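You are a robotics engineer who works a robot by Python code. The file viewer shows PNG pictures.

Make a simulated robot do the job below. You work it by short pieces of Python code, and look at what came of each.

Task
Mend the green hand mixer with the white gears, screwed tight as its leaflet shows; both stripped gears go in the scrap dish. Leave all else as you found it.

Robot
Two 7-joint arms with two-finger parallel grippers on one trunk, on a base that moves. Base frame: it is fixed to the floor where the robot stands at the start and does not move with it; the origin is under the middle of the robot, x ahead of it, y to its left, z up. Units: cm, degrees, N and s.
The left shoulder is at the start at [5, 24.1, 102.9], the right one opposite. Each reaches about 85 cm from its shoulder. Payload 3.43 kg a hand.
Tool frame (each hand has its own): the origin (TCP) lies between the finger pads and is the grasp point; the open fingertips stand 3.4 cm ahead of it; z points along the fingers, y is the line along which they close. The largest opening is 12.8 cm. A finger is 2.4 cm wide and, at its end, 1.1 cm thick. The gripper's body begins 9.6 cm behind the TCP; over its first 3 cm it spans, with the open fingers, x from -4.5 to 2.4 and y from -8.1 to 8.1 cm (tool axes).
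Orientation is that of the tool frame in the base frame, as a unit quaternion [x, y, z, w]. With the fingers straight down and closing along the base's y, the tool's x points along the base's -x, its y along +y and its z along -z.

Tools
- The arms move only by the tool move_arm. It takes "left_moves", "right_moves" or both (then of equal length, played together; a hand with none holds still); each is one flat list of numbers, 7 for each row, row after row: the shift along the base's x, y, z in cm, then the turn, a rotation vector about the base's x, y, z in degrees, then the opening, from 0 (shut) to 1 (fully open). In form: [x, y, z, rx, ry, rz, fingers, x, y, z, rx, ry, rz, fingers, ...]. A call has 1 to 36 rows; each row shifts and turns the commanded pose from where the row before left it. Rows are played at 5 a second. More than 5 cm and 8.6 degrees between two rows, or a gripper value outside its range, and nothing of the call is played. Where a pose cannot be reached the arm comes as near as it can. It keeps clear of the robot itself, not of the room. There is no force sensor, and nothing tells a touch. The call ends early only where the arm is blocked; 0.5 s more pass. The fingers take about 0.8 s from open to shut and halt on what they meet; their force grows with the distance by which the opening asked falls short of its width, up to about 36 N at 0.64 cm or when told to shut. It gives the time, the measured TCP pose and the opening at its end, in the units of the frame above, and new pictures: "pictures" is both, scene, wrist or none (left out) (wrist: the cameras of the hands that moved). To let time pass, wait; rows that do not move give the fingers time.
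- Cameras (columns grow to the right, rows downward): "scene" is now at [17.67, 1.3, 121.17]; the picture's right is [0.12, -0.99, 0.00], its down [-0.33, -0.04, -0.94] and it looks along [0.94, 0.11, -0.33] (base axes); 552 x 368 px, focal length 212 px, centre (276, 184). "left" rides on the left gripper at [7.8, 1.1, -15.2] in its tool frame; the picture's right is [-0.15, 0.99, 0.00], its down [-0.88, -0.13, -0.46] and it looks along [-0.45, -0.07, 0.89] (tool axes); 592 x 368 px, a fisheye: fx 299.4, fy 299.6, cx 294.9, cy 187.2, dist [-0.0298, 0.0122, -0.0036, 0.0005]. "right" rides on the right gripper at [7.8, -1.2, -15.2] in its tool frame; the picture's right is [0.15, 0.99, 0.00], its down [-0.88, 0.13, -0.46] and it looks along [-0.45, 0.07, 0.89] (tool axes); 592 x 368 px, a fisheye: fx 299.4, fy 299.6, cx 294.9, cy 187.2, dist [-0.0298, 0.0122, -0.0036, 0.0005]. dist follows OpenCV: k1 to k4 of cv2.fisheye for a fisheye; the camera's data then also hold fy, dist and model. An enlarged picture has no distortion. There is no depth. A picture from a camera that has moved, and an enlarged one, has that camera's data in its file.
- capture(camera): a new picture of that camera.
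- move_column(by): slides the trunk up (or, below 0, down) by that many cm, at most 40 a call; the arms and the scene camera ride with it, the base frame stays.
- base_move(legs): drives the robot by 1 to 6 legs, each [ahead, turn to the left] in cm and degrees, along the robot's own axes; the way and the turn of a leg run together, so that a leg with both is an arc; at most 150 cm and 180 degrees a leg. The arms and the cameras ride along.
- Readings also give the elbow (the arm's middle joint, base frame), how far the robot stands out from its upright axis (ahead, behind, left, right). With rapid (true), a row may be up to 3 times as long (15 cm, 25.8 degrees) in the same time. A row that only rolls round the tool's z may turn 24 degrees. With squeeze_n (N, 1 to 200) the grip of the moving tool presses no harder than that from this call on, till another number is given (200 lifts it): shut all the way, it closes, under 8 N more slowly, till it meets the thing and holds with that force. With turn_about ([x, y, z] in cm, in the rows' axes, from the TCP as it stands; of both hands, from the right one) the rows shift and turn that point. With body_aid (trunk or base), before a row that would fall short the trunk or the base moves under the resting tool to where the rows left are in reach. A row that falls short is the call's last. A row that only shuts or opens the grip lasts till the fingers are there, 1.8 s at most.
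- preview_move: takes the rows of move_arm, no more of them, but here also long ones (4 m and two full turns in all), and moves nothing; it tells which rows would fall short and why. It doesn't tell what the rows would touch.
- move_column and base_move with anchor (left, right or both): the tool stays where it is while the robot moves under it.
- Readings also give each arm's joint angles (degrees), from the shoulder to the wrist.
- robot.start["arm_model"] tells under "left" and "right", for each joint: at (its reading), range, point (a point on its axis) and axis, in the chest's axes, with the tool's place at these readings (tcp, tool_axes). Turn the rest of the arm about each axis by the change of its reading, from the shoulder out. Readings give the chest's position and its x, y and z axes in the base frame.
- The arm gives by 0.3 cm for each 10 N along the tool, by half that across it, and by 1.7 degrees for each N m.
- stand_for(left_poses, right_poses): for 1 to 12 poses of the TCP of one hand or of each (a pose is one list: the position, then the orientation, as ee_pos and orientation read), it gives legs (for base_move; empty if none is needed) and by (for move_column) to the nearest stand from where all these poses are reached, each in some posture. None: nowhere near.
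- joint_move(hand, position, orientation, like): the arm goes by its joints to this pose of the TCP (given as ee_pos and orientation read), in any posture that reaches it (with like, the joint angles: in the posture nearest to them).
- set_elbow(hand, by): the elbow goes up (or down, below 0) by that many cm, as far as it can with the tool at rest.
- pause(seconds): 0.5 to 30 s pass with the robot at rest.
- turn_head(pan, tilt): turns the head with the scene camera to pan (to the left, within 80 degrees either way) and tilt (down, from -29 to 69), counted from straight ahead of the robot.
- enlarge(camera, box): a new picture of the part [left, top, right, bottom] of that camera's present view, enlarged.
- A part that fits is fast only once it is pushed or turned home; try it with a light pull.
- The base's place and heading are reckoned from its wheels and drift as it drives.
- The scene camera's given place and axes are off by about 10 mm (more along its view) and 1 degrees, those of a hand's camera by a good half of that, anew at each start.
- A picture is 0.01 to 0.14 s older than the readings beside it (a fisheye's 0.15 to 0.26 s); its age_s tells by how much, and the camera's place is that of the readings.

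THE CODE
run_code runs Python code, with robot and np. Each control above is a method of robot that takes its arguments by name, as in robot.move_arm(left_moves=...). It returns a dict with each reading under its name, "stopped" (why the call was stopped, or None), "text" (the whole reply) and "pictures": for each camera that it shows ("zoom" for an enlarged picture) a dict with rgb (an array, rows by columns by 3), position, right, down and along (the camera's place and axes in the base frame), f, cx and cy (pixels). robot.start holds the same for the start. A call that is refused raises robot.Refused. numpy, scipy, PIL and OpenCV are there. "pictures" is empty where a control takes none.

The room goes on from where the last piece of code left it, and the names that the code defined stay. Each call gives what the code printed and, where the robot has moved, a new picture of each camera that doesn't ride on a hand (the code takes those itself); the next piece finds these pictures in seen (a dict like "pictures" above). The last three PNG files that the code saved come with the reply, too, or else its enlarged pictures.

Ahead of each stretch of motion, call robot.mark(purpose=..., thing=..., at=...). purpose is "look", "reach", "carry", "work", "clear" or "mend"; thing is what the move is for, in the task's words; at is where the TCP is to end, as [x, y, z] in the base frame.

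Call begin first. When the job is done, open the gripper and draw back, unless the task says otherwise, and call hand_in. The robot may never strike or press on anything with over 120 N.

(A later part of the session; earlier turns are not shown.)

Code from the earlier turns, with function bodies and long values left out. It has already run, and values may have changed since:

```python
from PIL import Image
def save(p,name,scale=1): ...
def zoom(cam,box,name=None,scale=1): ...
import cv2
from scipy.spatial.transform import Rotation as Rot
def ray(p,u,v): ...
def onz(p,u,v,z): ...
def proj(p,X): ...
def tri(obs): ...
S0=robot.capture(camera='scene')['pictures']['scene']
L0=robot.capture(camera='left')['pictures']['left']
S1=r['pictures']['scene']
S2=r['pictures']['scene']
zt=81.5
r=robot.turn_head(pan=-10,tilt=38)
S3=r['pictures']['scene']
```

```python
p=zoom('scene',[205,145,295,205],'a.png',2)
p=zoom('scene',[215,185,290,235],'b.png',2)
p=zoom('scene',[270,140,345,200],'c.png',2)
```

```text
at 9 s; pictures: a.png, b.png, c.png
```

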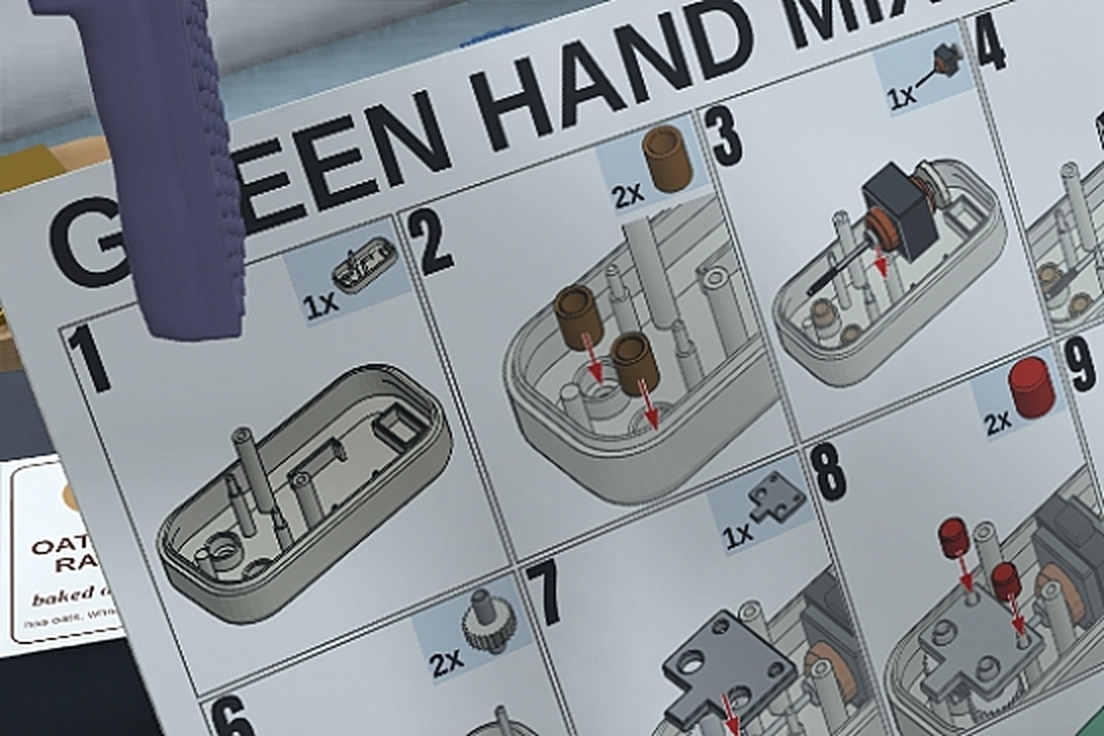

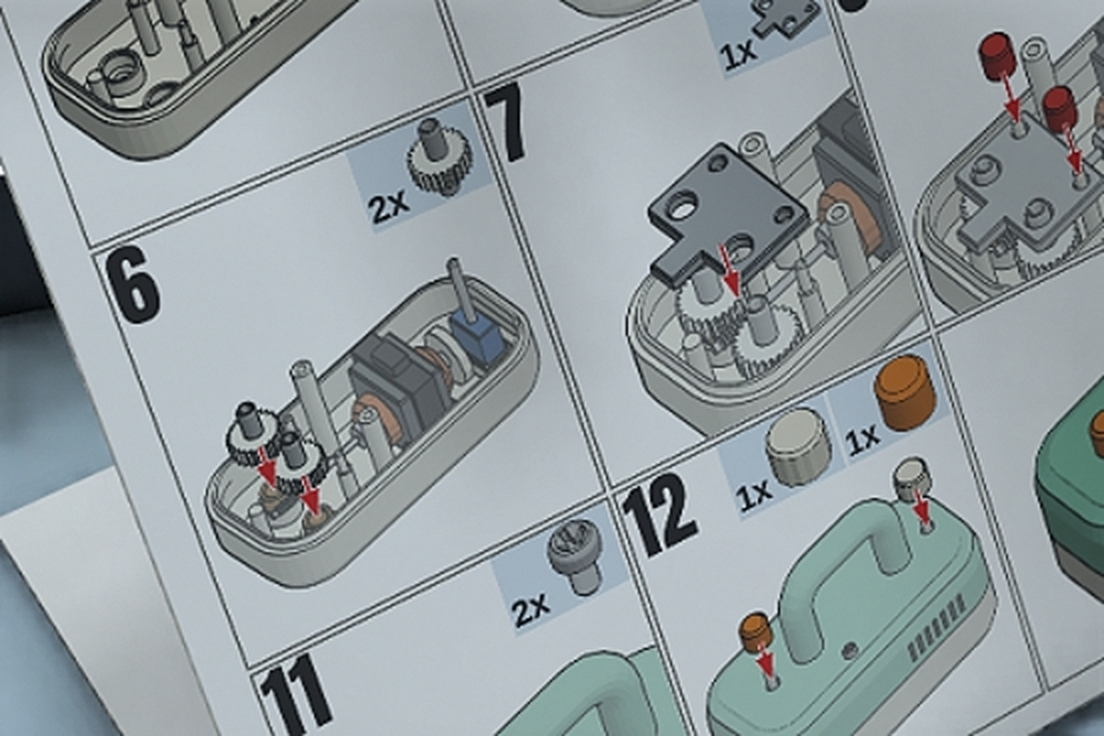

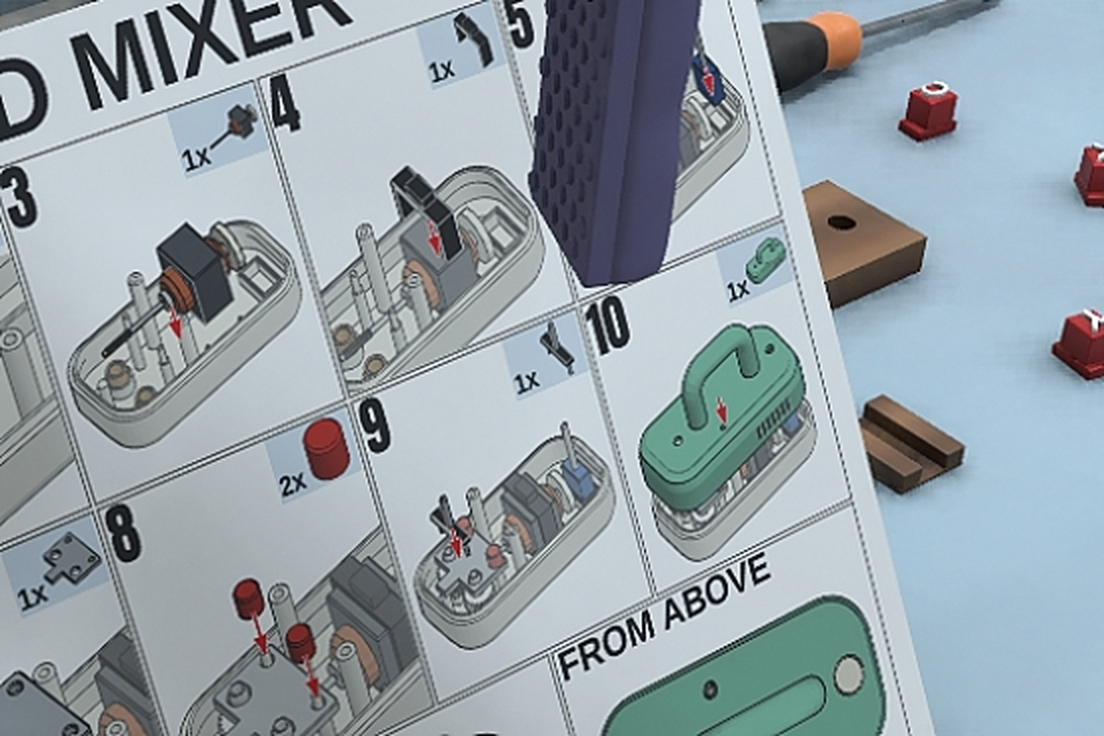

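```python
th=np.radians(24.3)
def T2B(n,t,z=0): return np.array([n*np.cos(th)-t*np.sin(th),n*np.sin(th)+t*np.cos(th),z])
def B2T(X): X=np.array(X,float); return np.array([X[0]*np.cos(th)+X[1]*np.sin(th),-X[0]*np.sin(th)+X[1]*np.cos(th),X[2]])
from PIL import ImageDraw
def topmap(pics,n0,n1,t0,t1,z,ppc=6,grid=10,name='m.png'):
    ns=np.arange(n1,n0,-1/ppc); ts=np.arange(t1,t0,-1/ppc)
    N,Tt=np.meshgrid(ns,ts,indexing='ij')
    X=np.stack([N*np.cos(th)-Tt*np.sin(th),N*np.sin(th)+Tt*np.cos(th),np.full_like(N,z)],-1).reshape(-1,3)
    out=np.zeros(N.shape+(3,),np.uint8)
    for p in pics:
        uv=proj(p,X).reshape(N.shape+(2,)).astype(np.float32)
        front=((X-p['position'])@p['along']>1).reshape(N.shape)
        im=cv2.remap(p['rgb'],uv[...,0],uv[...,1],cv2.INTER_CUBIC)
        h,w=p['rgb'].shape[:2]
        ok=front&(uv[...,0]>0)&(uv[...,0]<w-1)&(uv[...,1]>0)&(uv[...,1]<h-1)
        out[ok]=im[ok]
    im=Image.fromarray(out); d=ImageDraw.Draw(im,'RGBA')
    if grid:
        for n in np.arange(np.ceil(n0/grid)*grid,n1,grid):
            y=(n1-n)*ppc; d.line([0,y,im.width,y],fill=(255,255,0,70)); d.text((2,y),f'{n:g}',fill=(255,0,0))
        for t in np.arange(np.ceil(t0/grid)*grid,t1,grid):
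            x=(t1-t)*ppc; d.line([x,0,x,im.height],fill=(255,255,0,70)); d.text((x+2,2),f'{t:g}',fill=(255,0,0))
    if name: im.save(name)
    return im
zs=[zoom('scene',b) for b in ([0,120,180,240],[90,120,270,240],[0,220,180,340],[90,220,270,340],[290,90,470,210])]
topmap([S3]+zs,35,120,-170,50,81.5,ppc=6)
X,e=tri([(S3,203,161),(S0,269,167)]);print(B2T(X),e)
X,e=tri([(S3,240,261),(S0,290,301)]);print(B2T(X),e)
X,e=tri([(S3,339,204),(S0,432,260)]);print(B2T(X),e)
X,e=tri([(S3,112,175),(S0,182.5,192)]);print('orange',B2T(X),e)
X,e=tri([(S3,149.5,165),(S0,216.5,188)]);print('white',B2T(X),e)
```

```text
[ 63.19 -19.07 108.63] [0.13, 0.13]
[ 48.01 -19.04  83.57] [0.07, 0.07]
[ 48.38 -59.33  83.84] [0.2, 0.2]
orange [105.14   6.19  89.71] [0.06, 0.06]
white [102.17  -7.13  91.03] [0.04, 0.04]
at 9 s; pictures: m.png
```

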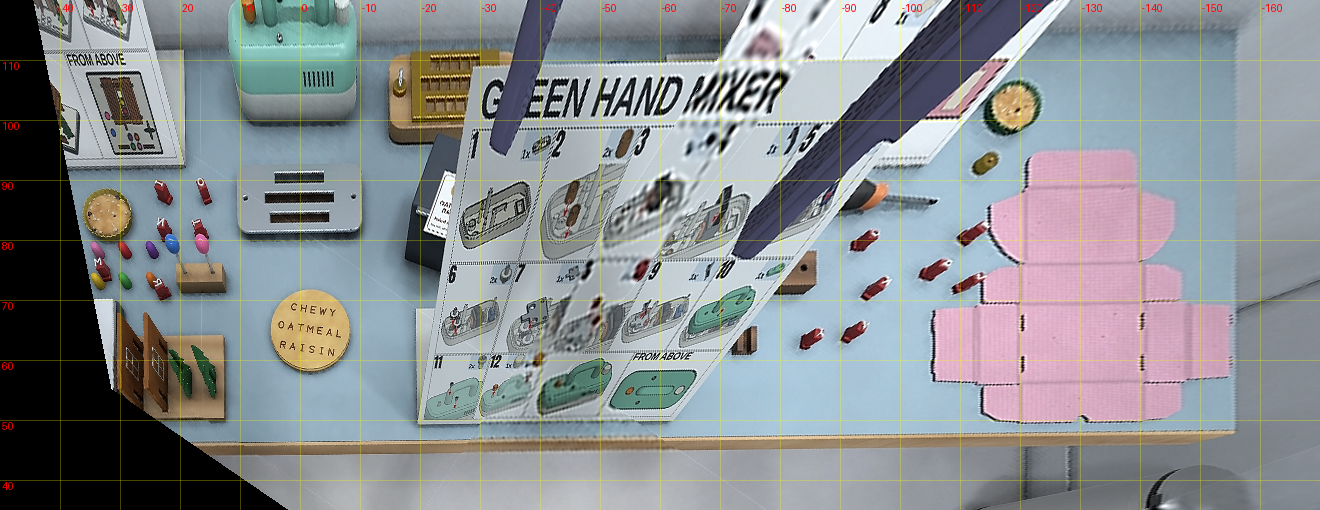

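```python
th=np.radians(23.8)
robot.mark(purpose='reach',thing='the green hand mixer',at=[94,42,96])
r=robot.base_move(legs=[[20,-25]]); print(r['text'])
r=robot.turn_head(pan=38,tilt=38)
S4=r['pictures']['scene']; save(S4,'a.png',2)
```

```text
time_s: 11.0
left_ee_pos: [76.48, 11.78, 123.45]
left_orientation: [0.219, 0.976, 0.0, 0.0]
left_finger_gap: 12.8
left_joint angles: [-24.9, 133.6, 35.4, 80.9, 128.1, -97.8, 16.4]
left_elbow: [53.37, 30.34, 141.59]
right_ee_pos: [56.83, -27.62, 123.61]
right_orientation: [0.218, 0.976, 0.0, 0.0]
right_finger_gap: 12.8
right_joint angles: [118.2, 15.8, -83.4, 78.5, -65.1, 108.4, -111.6]
right_elbow: [35.03, -45.62, 136.9]
trunk travel left (down, up): [-39.5, 0.6]
robot x, y, heading: [19.49, -4.43, -25.2]
stands out: [49.1, 28.0, 52.8, 37.0]
chest position: [19.44, -4.21, 122.29]
chest axes: [[0.9038, -0.4279, 0.0001], [0.4279, 0.9038, -0.0001], [0.0, 0.0001, 1.0]]
head pan, tilt: [-10.1, 37.9]
at 13 s; pictures: scene, a.png
```

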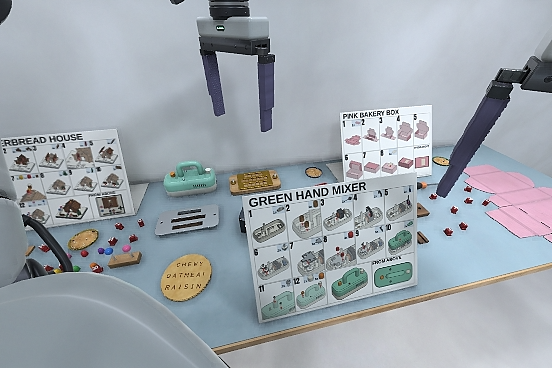

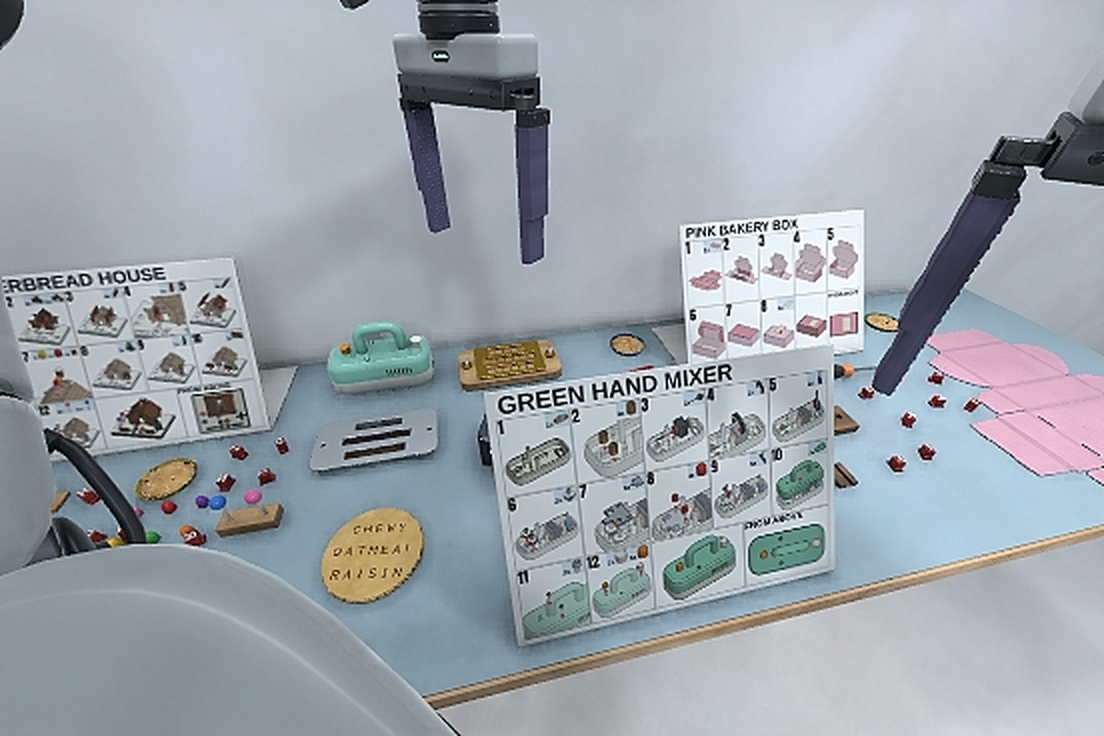

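```python
L1=robot.capture(camera='left')['pictures']['left']; save(L1,'a.png',2)
M1=zoom('scene',[155,150,230,200],'b.png',2)
p=zoom('scene',[235,165,430,325],'c.png',2)
```

```text
at 13 s; pictures: a.png, b.png, c.png
```

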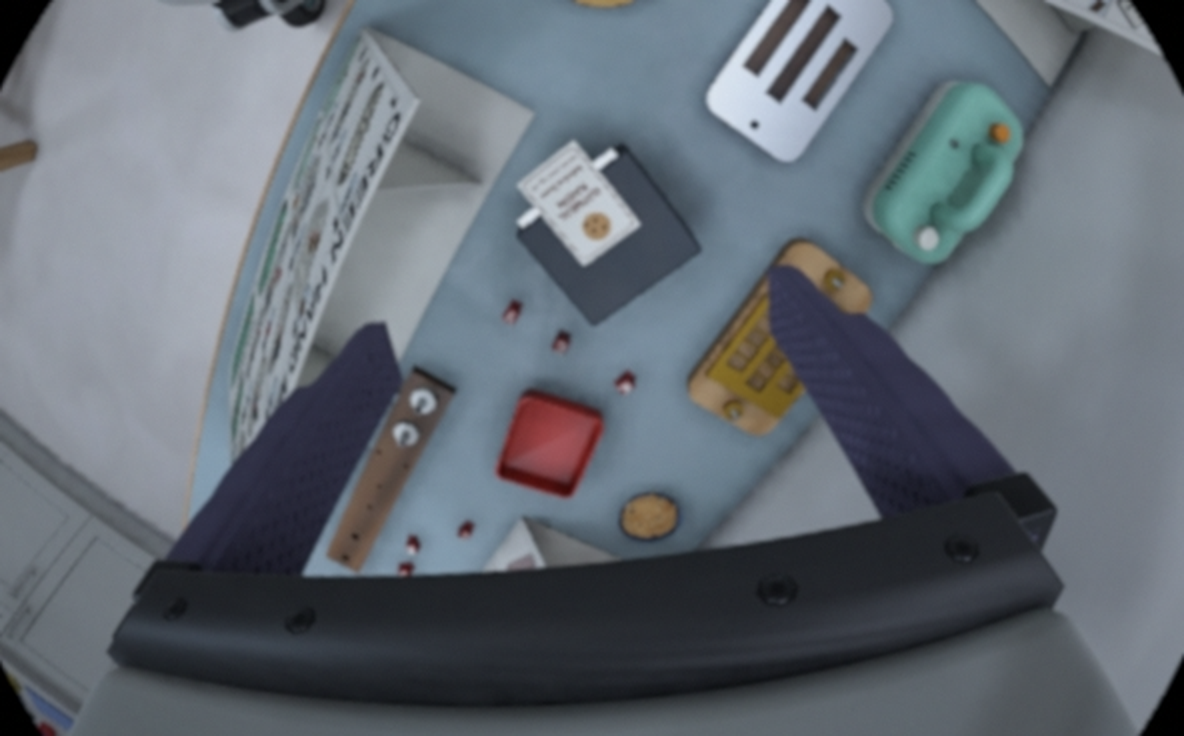

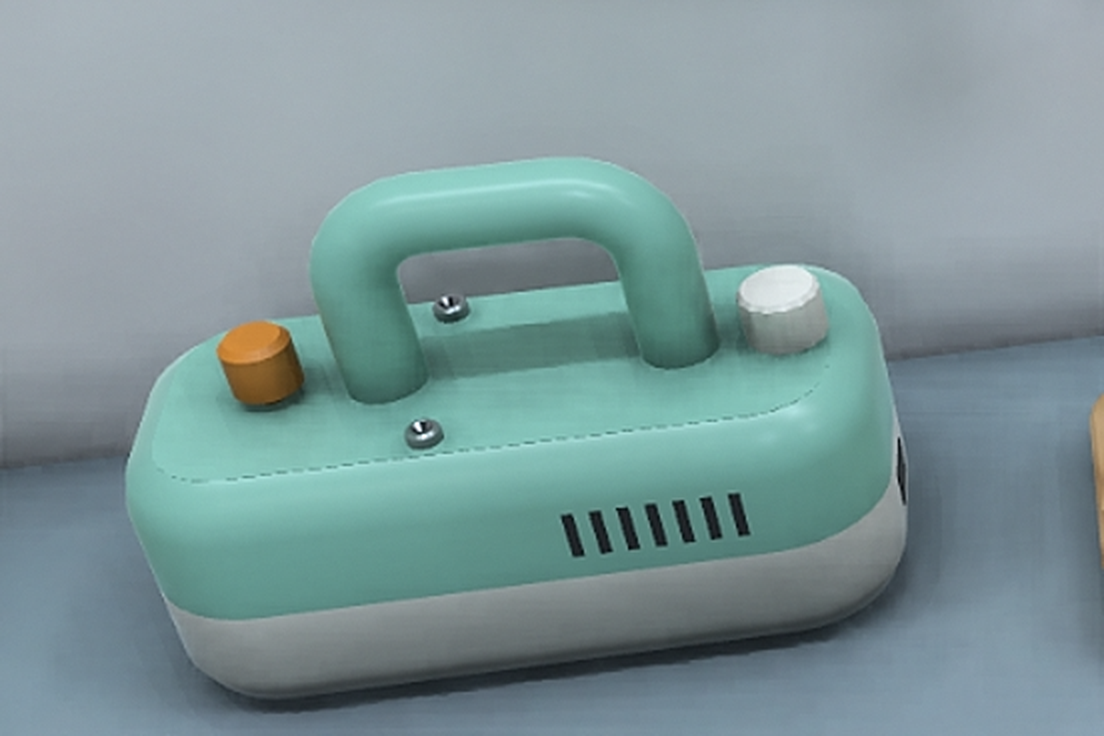

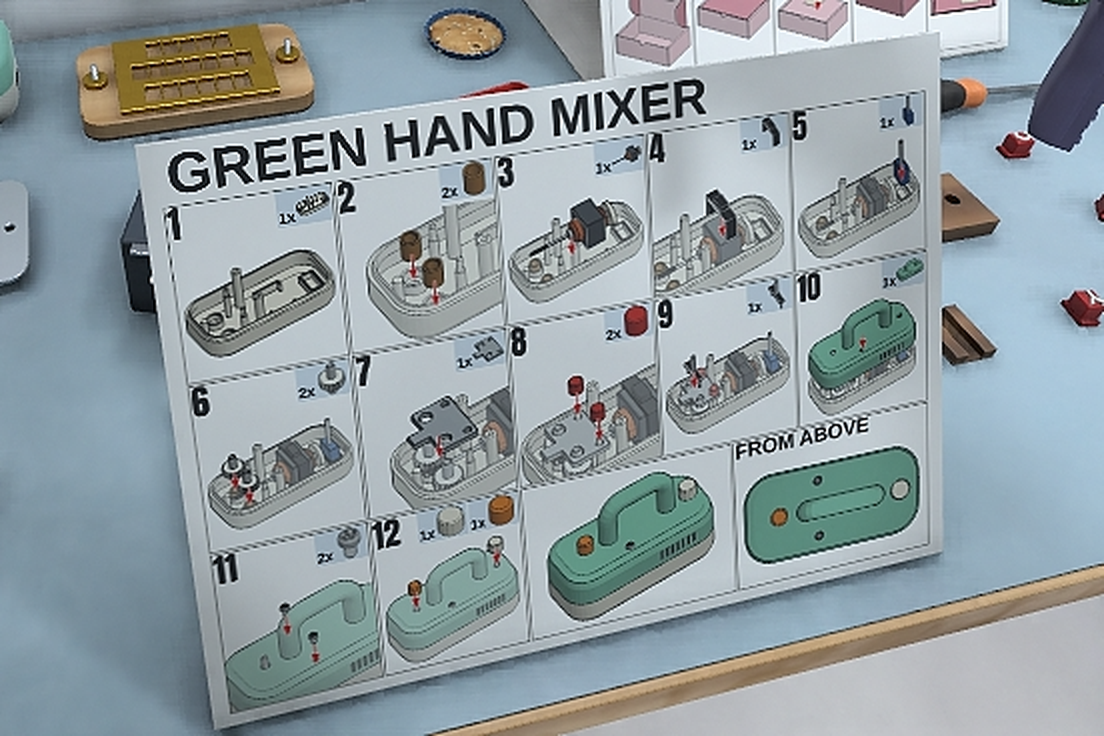

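```python
Z1=zoom('left',[150,170,270,290],'a.png',2)
Z2=zoom('left',[410,30,540,140],'b.png',2)
Z3=zoom('left',[130,130,360,300])
Z4=zoom('left',[230,30,430,200])
print(Z1['rgb'].shape,Z1['f'])
topmap([S4,L1,Z3,Z4],40,120,-115,25,82.5,ppc=8,name='m.png')
```

```text
(592, 592, 3) 1251.2
at 13 s; pictures: a.png, b.png, m.png
```

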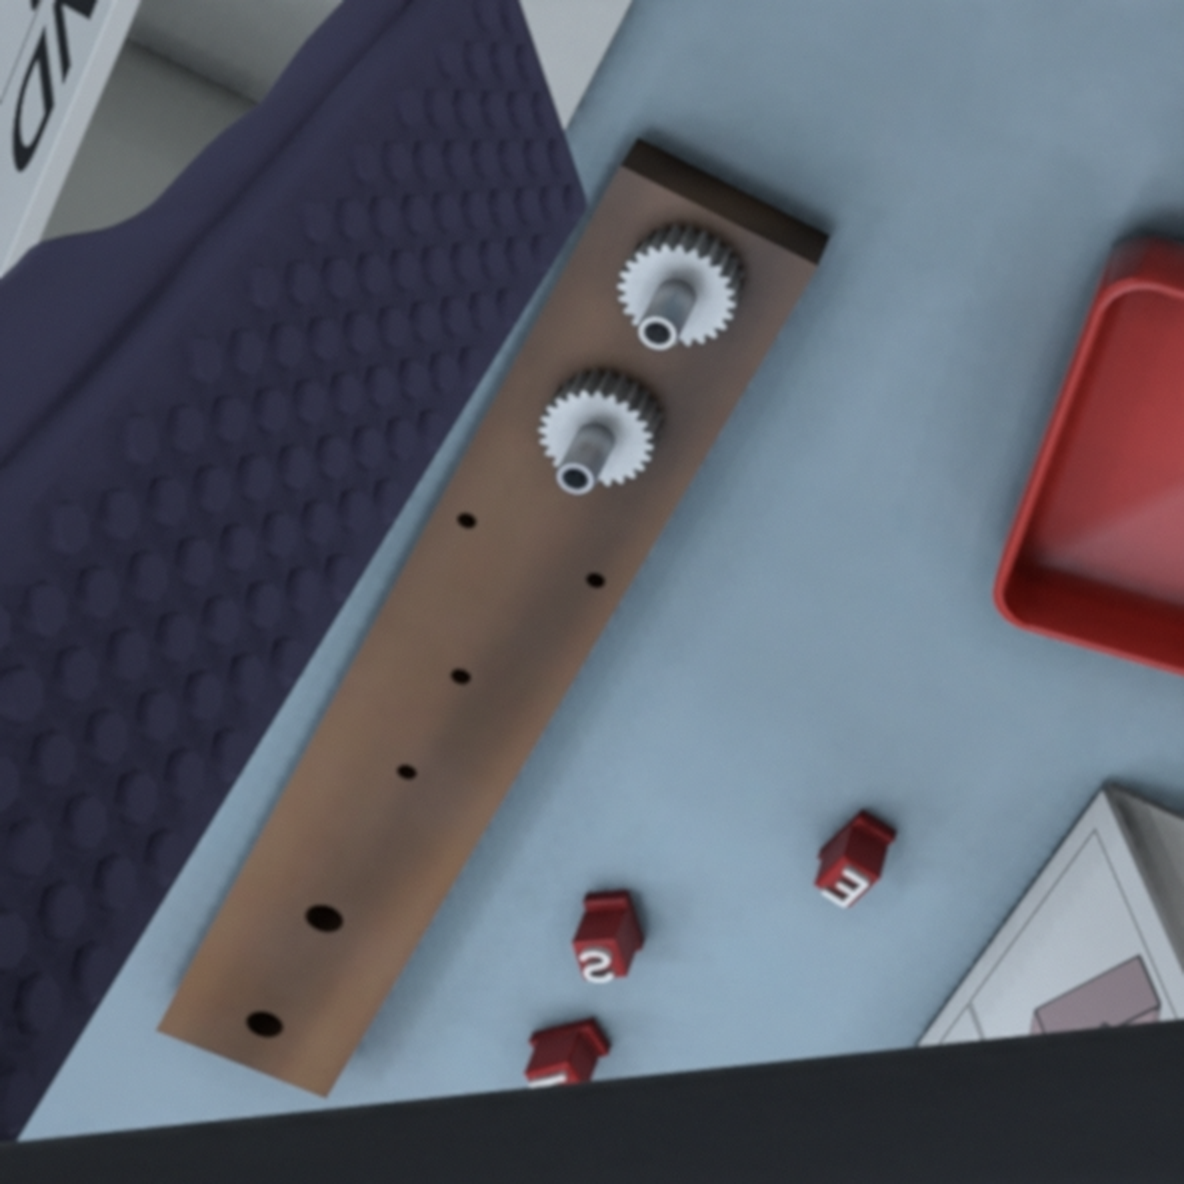

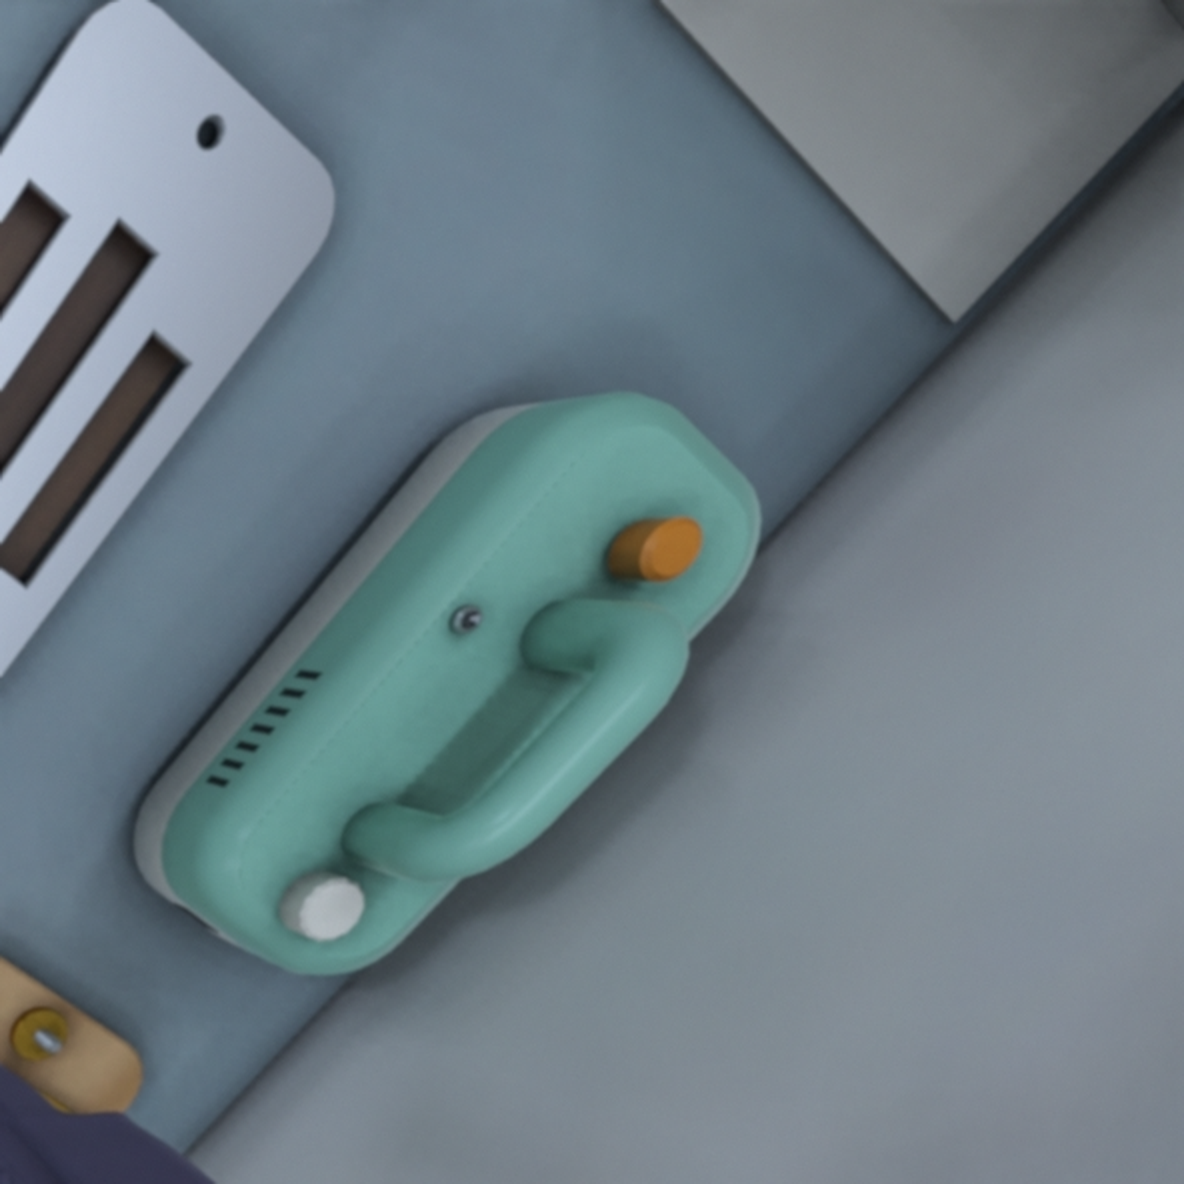

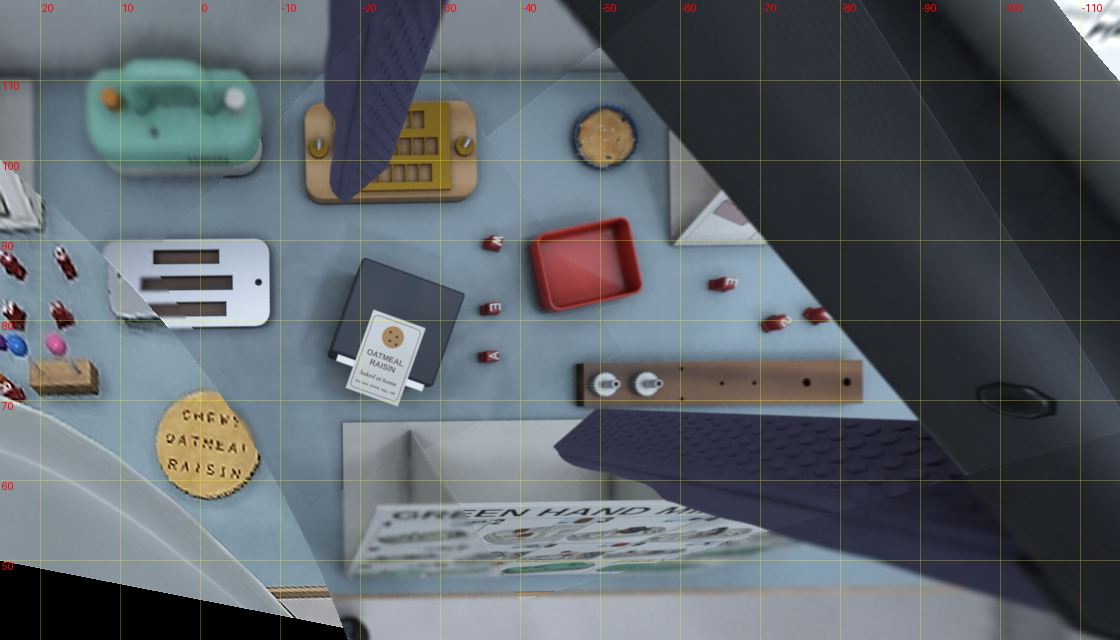

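```python
pts={}
for n,a,b in [('orange',(253,343),(672,548)),('white',(779,287),(331,908)),('screw',(423,428),(470,620)),('vent1',(567,515),(318,676)),('vent7',(735,493),(227,783))]:
    X,e=tri([(M1,a[0]/2,a[1]/2),(Z2,b[0]/2,b[1]/2)]); pts[n]=X; print(n,X,B2T(X),e)
# handle bar axis: point on centre line in scene, and line in the left picture
for s_ in [(440,208),(560,195)]:
    best=[]
    for k in np.linspace(0,1,41):
        b=np.array([640,675])*(1-k)+np.array([480,835])*k
        X,e=tri([(M1,s_[0]/2,s_[1]/2),(Z2,b[0]/2,b[1]/2)]); best.append((sum(e),k,B2T(X)))
    print(min(best,key=lambda x:x[0]))
for s_ in [(400,688),(800,630)]:
    print([B2T(onz(M1,s_[0]/2,s_[1]/2,z)) for z in (82,83)])
print(tri([(S4,259,322.5),(L1,182,13)]))
print(B2T(tri([(S4,242,194),(L1,208,51)])[0]))
```

```text
orange [90.7  47.91 91.16] [102.32   7.23  91.16] [0.35, 0.35]
white [95.88 35.72 91.22] [102.14  -6.01  91.22] [0.26, 0.26]
screw [89.8  42.85 89.89] [99.46  2.97 89.89] [0.33, 0.33]
vent1 [89.45 39.09 87.98] [97.62 -0.33 87.98] [0.31, 0.31]
vent7 [91.12 35.27 88.05] [97.61 -4.51 88.05] [0.31, 0.31]
(0.02, np.float64(0.375), array([102.17,   1.4 ,  94.6 ]))
(0.06, np.float64(0.9), array([101.96,  -1.61,  94.75]))
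[array([98.83,  5.14, 82.  ]), array([97.59,  4.7 , 83.  ])]
[array([99.24, -5.22, 82.  ]), array([97.99, -5.47, 83.  ])]
(array([52.02,  2.83, 84.18]), [0.42, 0.42])
[ 63.26 -18.35 109.44]
at 13 s; pictures: none, as the robot has not moved
```

```python
from scipy.spatial.transform import Slerp
from scipy.interpolate import PchipInterpolator
ST={}
def upd(r):
    for k,v in r.items():
        if k not in('pictures','text'): ST[k]=v
    return r
upd(robot.capture(camera='scene')); print(ST.keys())
upd(r)
def pose(h): return np.array(ST[h+'_ee_pos'],float),Rot.from_quat(ST[h+'_orientation'])
RT=Rot.from_euler('z',th)
def TB(v): return RT.apply(np.array(v,float))
def BT(v): return RT.inv().apply(np.array(v,float))
def ori(z,x):
    # tool z and (approximate) tool x, in table axes (n,t,z)
    z=np.array(z,float);z/=np.linalg.norm(z);x=np.array(x,float);x-=z*(x@z);x/=np.linalg.norm(x)
    return RT*Rot.from_matrix(np.stack([x,np.cross(z,x),z],1))
GR={'left':1.0,'right':1.0}
def plan(h,wps,v=4.0,w=7.5,n=None,ease=True):
    p0,R0=pose(h); P=[p0];Rs=[R0];G=[GR[h]]
    for wp in wps:
        P.append(P[-1] if wp[0] is None else np.array(wp[0],float));Rs.append(Rs[-1] if wp[1] is None else wp[1]);G.append(G[-1] if wp[2] is None else wp[2])
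    d=[max(np.linalg.norm(P[i+1]-P[i])/(wps[i][3] if len(wps[i])>3 else v),np.degrees((Rs[i+1]*Rs[i].inv()).magnitude())/w,abs(G[i+1]-G[i])/0.3,0.3) for i in range(len(wps))]
    s=np.r_[0,np.cumsum(d)]
    fp=PchipInterpolator(s,np.array(P)) if len(P)>2 else (lambda x:np.array([np.interp(x,s,np.array(P)[:,k]) for k in range(3)]).T)
    fr=Slerp(s,Rot.concatenate(Rs))
    N=n or int(np.ceil(s[-1]))+(1 if ease and s[-1]>1.5 else 0)
    while True:
        wt=np.ones(N)
        if ease and N>=3: wt[0]=0.55;wt[-1]=0.5
        u=np.r_[0,np.cumsum(wt)]/wt.sum()*s[-1];u[-1]=s[-1]
        pp=fp(u);rr=fr(np.clip(u,0,s[-1]));gg=np.interp(u,s,G)
        rows=np.array([np.r_[pp[i+1]-pp[i],np.degrees((rr[i+1]*rr[i].inv()).as_rotvec()),gg[i+1]] for i in range(N)])
        if np.linalg.norm(rows[:,:3],axis=1).max()<4.95 and np.linalg.norm(rows[:,3:6],axis=1).max()<8.5: return rows
        N+=1
def show(h):
    p,R=pose(h); M=(RT.inv()*R).as_matrix()
    print(h,'T',BT(p),'z',np.round(M[:,2],3),'x',np.round(M[:,0],3),'gap',ST[h+'_finger_gap'],'q',ST[h+'_joint angles'],'elb',BT(ST[h+'_elbow']))
def go(left=None,right=None,v=4.0,w=7.5,prev=False,pics=None,quiet=False,**kw):
    rows={}
    for h,wp in (('left',left),('right',right)):
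        if wp: rows[h]=plan(h,wp,v,w)
    N=max(len(x) for x in rows.values())
    while len({len(x) for x in rows.values()})>1:
        N=max(len(x) for x in rows.values())
        rows={h:plan(h,dict(left=left,right=right)[h],v,w,n=N) for h in rows}
    if prev:
        r=robot.preview_move(**{h+'_moves':x[:36].ravel().tolist() for h,x in rows.items()}); print(N,'rows',r['text']); return r
    for i in range(0,N,36):
        a={h+'_moves':x[i:i+36].ravel().tolist() for h,x in rows.items()}
        if pics: a['pictures']=pics
        r=upd(robot.move_arm(**a,**kw))
        for h,x in rows.items(): GR[h]=float(x[i:i+36][-1,6])
        if r['stopped']: print('STOPPED',r['stopped']); break
    if not quiet:
        for h in rows: show(h)
    return r
def grip(h,g,**kw):
    r=upd(robot.move_arm(**{h+'_moves':[0,0,0,0,0,0,g]},**kw)); GR[h]=g
    print(h,'gap',ST[h+'_finger_gap'],r['stopped']); return r
def mark(purpose,thing,T): robot.mark(purpose=purpose,thing=thing,at=[round(float(x),1) for x in TB(T)])
show('left');show('right')
a=np.radians(25); zt_=np.array([np.sin(a),0,-np.cos(a)]); Rg=ori(zt_,[0,1,0])
bar=np.array([102.1,0,94.7])
go(left=[(TB([88,-6,113]),Rg,0.6),(TB(bar-zt_*8),Rg,0.42),(TB(bar-zt_*1),Rg,0.42)],prev=True)
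```

```text
dict_keys(['stopped', 'taken'])
left T [ 74.74 -20.11 123.45] z [ 0.  0. -1.] x [-0.66  0.76  0.  ] gap 12.8 q [-24.9, 133.6, 35.4, 80.9, 128.1, -97.8, 16.4] elb [ 61.07   6.22 141.59]
right T [ 40.85 -48.25 123.6 ] z [ 0.  0. -1.] x [-0.66  0.76  0.  ] gap 12.8 q [118.1, 15.8, -83.4, 78.4, -65.1, 108.4, -111.7] elb [ 13.6  -55.77 136.85]
14 rows every row is in reach
at 13 s; pictures: scene
```

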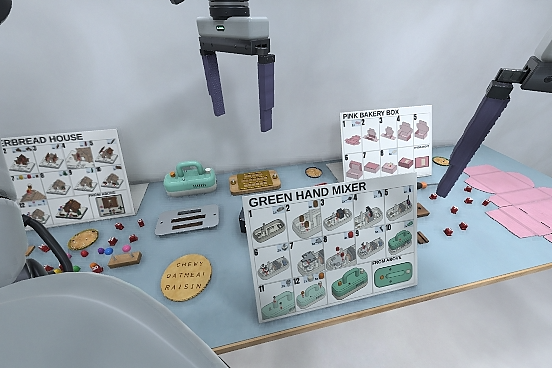

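```python
mark('reach','the green hand mixer (handle)',bar)
r=go(left=[(TB([88,-6,113]),Rg,0.6),(TB(bar-zt_*8),Rg,0.42)])
L2=robot.capture(camera='left')['pictures']['left']; save(L2,'a.png',2)
Z5=zoom('left',[190,60,400,270],'b.png',2)
M2=zoom('scene',[145,130,245,200],'c.png',2)
```

```text
left T [ 98.8    0.11 101.99] z [ 0.42 -0.   -0.91] x [ 0.  1. -0.] gap 5.41 q [-27.9, 102.6, 14.8, 73.6, 88.1, -60.6, -48.4] elb [ 63.84  16.02 127.99]
at 16 s; pictures: scene, a.png, b.png, c.png
```

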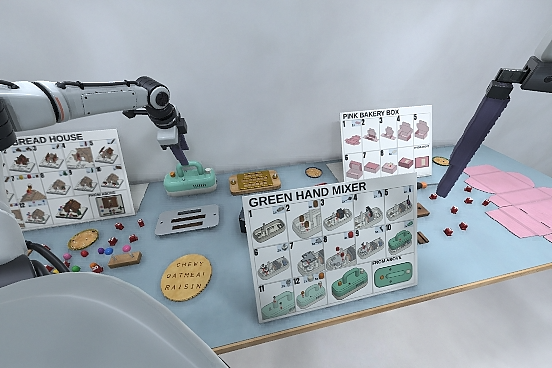

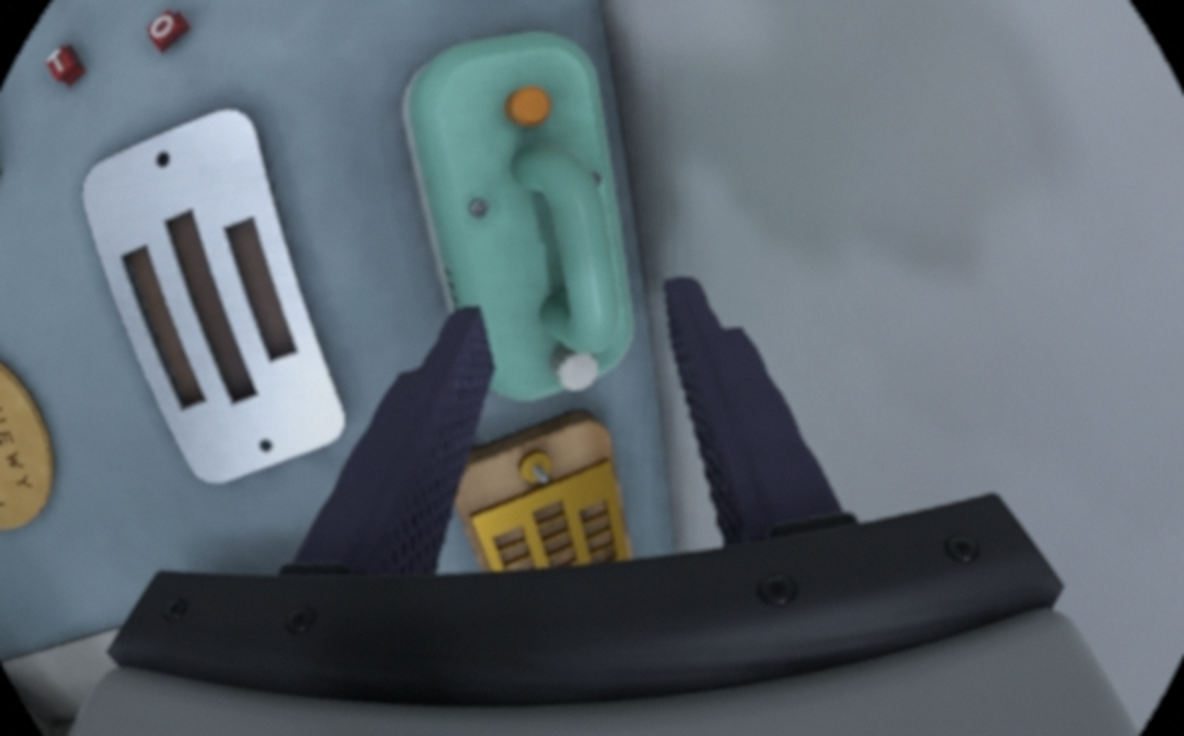

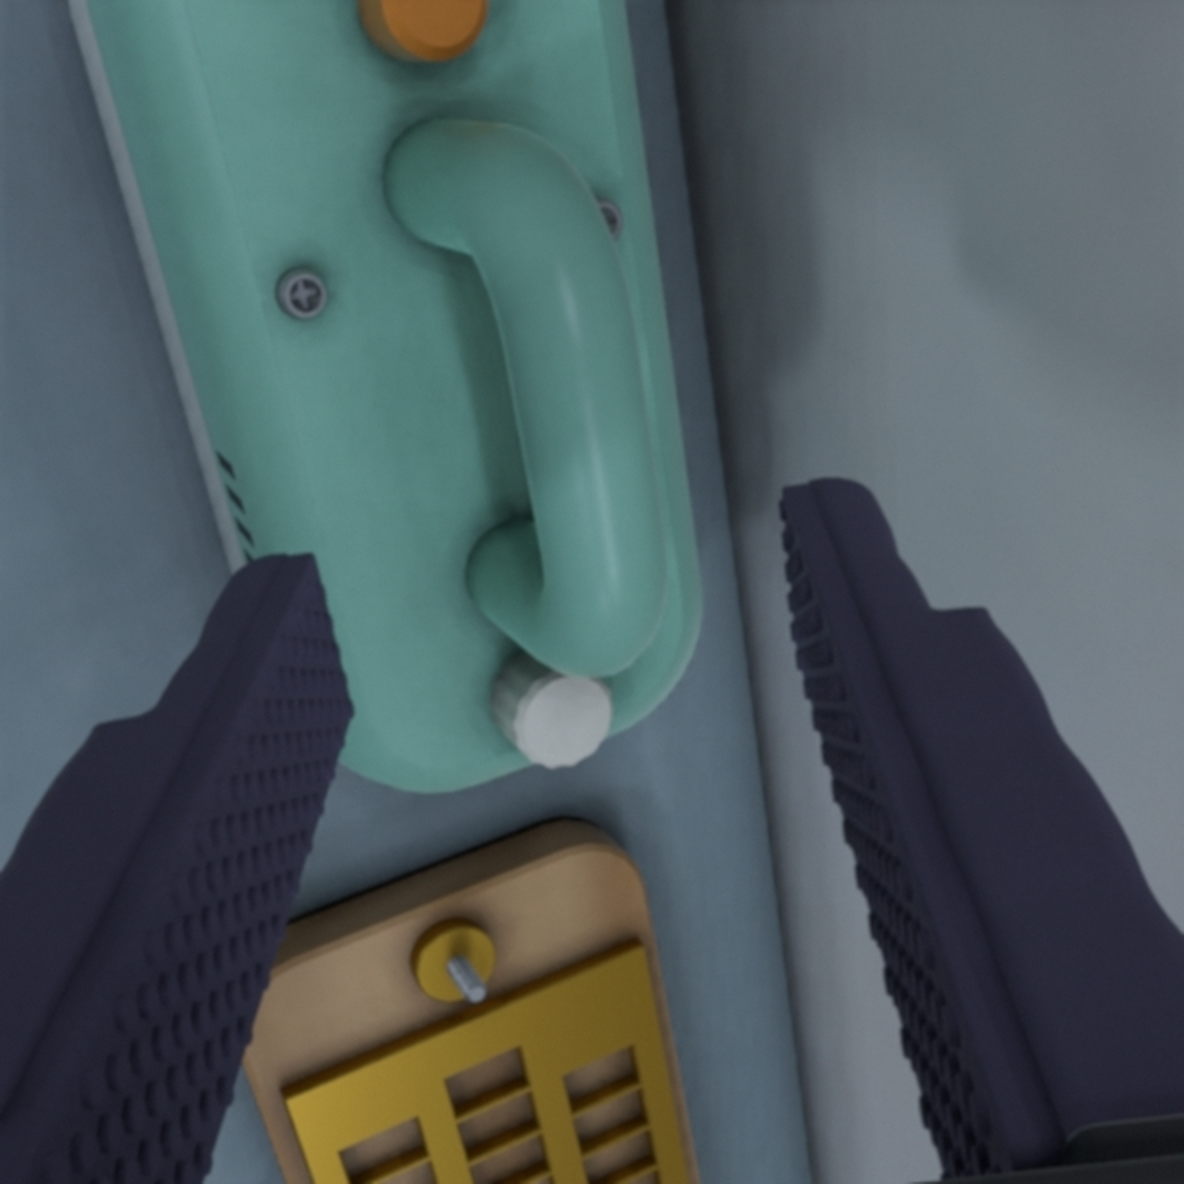

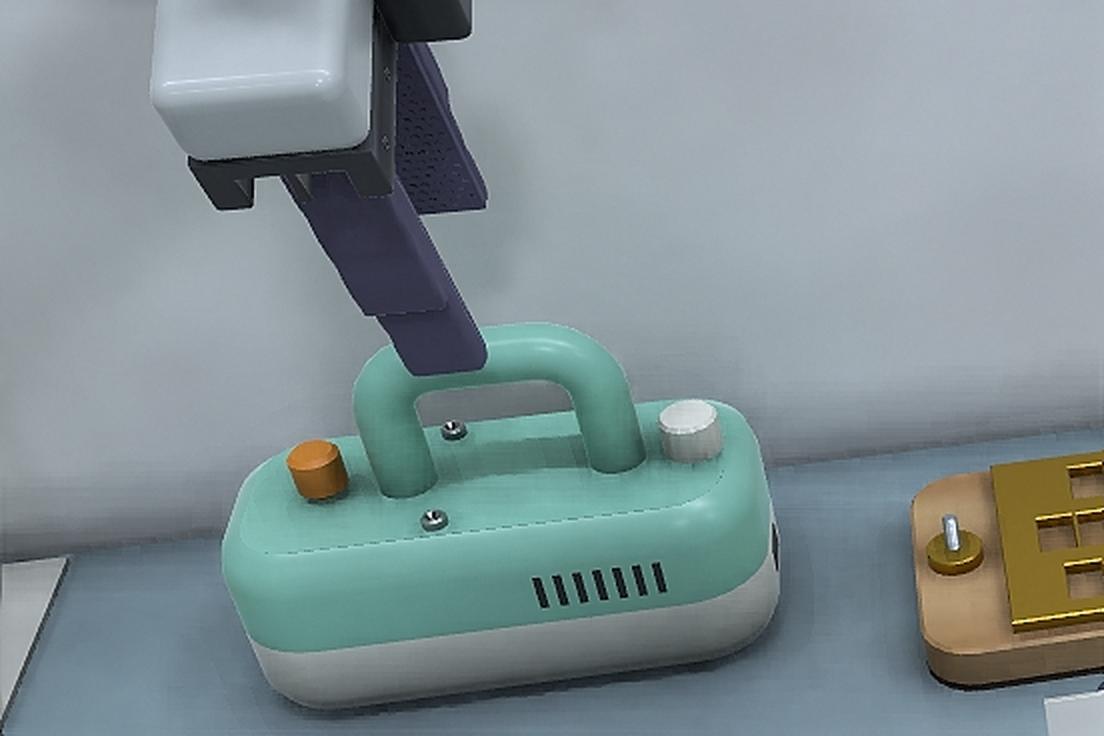

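```python
LOG=[]
def keep(p,h=None,name=''):
    p=dict(p); p['st']={k:(np.array(v) if isinstance(v,list) else v) for k,v in ST.items()}; p['name']=name; LOG.append(p); return p
Z5=keep(Z5,name='Z5')
for n,a,b,c in [('orange',(L2,528/2,105/2),(672,548),(253,343)),('white',(Z5,561/2,721/2),(331,908),(779,287)),('screw',(Z5,303/2,294/2),(470,620),(423,428))]:
    X,e=tri([a,(Z2,b[0]/2,b[1]/2)]); print(n,B2T(X),e)
    X,e=tri([a,(M1,c[0]/2,c[1]/2)]); print('   ',B2T(X),e)
p,R=pose('left'); g=ST['left_finger_gap']/2
print(proj(Z5,[p+R.apply([x,y,3.4]) for y in(-g,g) for x in (1.2,-1.2)])*2)
print(proj(M2,[p+R.apply([x,y,3.4]) for y in(-g-1.1,g) for x in (1.2,-1.2)])*2)
print(proj(Z5,[TB([102.1,t,94.7]) for t in (2,0,-2)])*2)
```

```text
orange [102.39   7.79  90.9 ] [0.15, 0.15]
    [102.53   7.45  90.75] [0.47, 0.47]
white [102.61  -5.6   90.4 ] [0.05, 0.05]
    [102.77  -5.87  90.51] [0.37, 0.37]
screw [99.67  3.52 89.42] [0.09, 0.09]
    [99.82  3.18 89.36] [0.43, 0.43]
[[377.75 570.58]
 [414.18 730.91]
 [787.69 512.81]
 [803.15 679.  ]]
[[402.65 375.9 ]
 [479.2  368.32]
 [407.58 214.41]
 [481.23 207.87]]
[[568.89 399.18]
 [588.13 520.15]
 [606.   632.45]]
at 16 s; pictures: none, as the robot has not moved
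```

```python
r=robot.capture(camera='left'); print(r['text']); L3=r['pictures']['left']; save(L3,'a.png',2)
print({k:v for k,v in L3.items() if k!='rgb'})
print({k:v for k,v in Z5.items() if k not in('rgb','st')})
print(proj(L3,[p+R.apply([x,y,3.4]) for y in(-g,g) for x in (1.2,-1.2)])*2)
p0=np.array(robot.start['left_ee_pos']);R0_=Rot.from_quat(robot.start['left_orientation'])
print(proj(L0,[p0+R0_.apply([x,y,3.4]) for y in(-6.4,6.4) for x in (1.2,-1.2)])*2)
Z=zoom('left',[215,120,365,220],'b.png',2)
print(proj(Z,[p+R.apply([x,y,3.4]) for y in(-g,g) for x in (1.2,-1.2)])*2)
```

```text
taken
{'position': array([ 82.24,  44.99, 116.15]), 'right': array([0.88, 0.22, 0.42]), 'down': array([ 0.07, -0.93,  0.36]), 'along': array([ 0.47, -0.28, -0.83]), 'f': 299.4, 'cx': 294.9, 'cy': 187.2, 'fy': 299.6, 'dist': array([-0.03,  0.01, -0.  ,  0.  ]), 'model': 'fisheye', 'age_s': 0.19}
{'position': array([ 82.24,  44.99, 116.15]), 'right': array([0.88, 0.22, 0.42]), 'down': array([ 0.07, -0.93,  0.36]), 'along': array([ 0.47, -0.28, -0.83]), 'f': 749.5, 'cx': 295.5, 'cy': 363.3, 'age_s': 0.19, 'name': 'Z5'}
[[505.55 312.72]
 [519.52 376.11]
 [667.33 290.08]
 [673.91 355.51]]
[[400.8  326.28]
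 [418.63 386.69]
 [772.48 273.95]
 [774.34 338.95]]
[[309.77 493.45]
 [364.83 735.71]
 [929.2  406.17]
 [952.55 657.27]]
at 16 s; pictures: a.png, b.png
```

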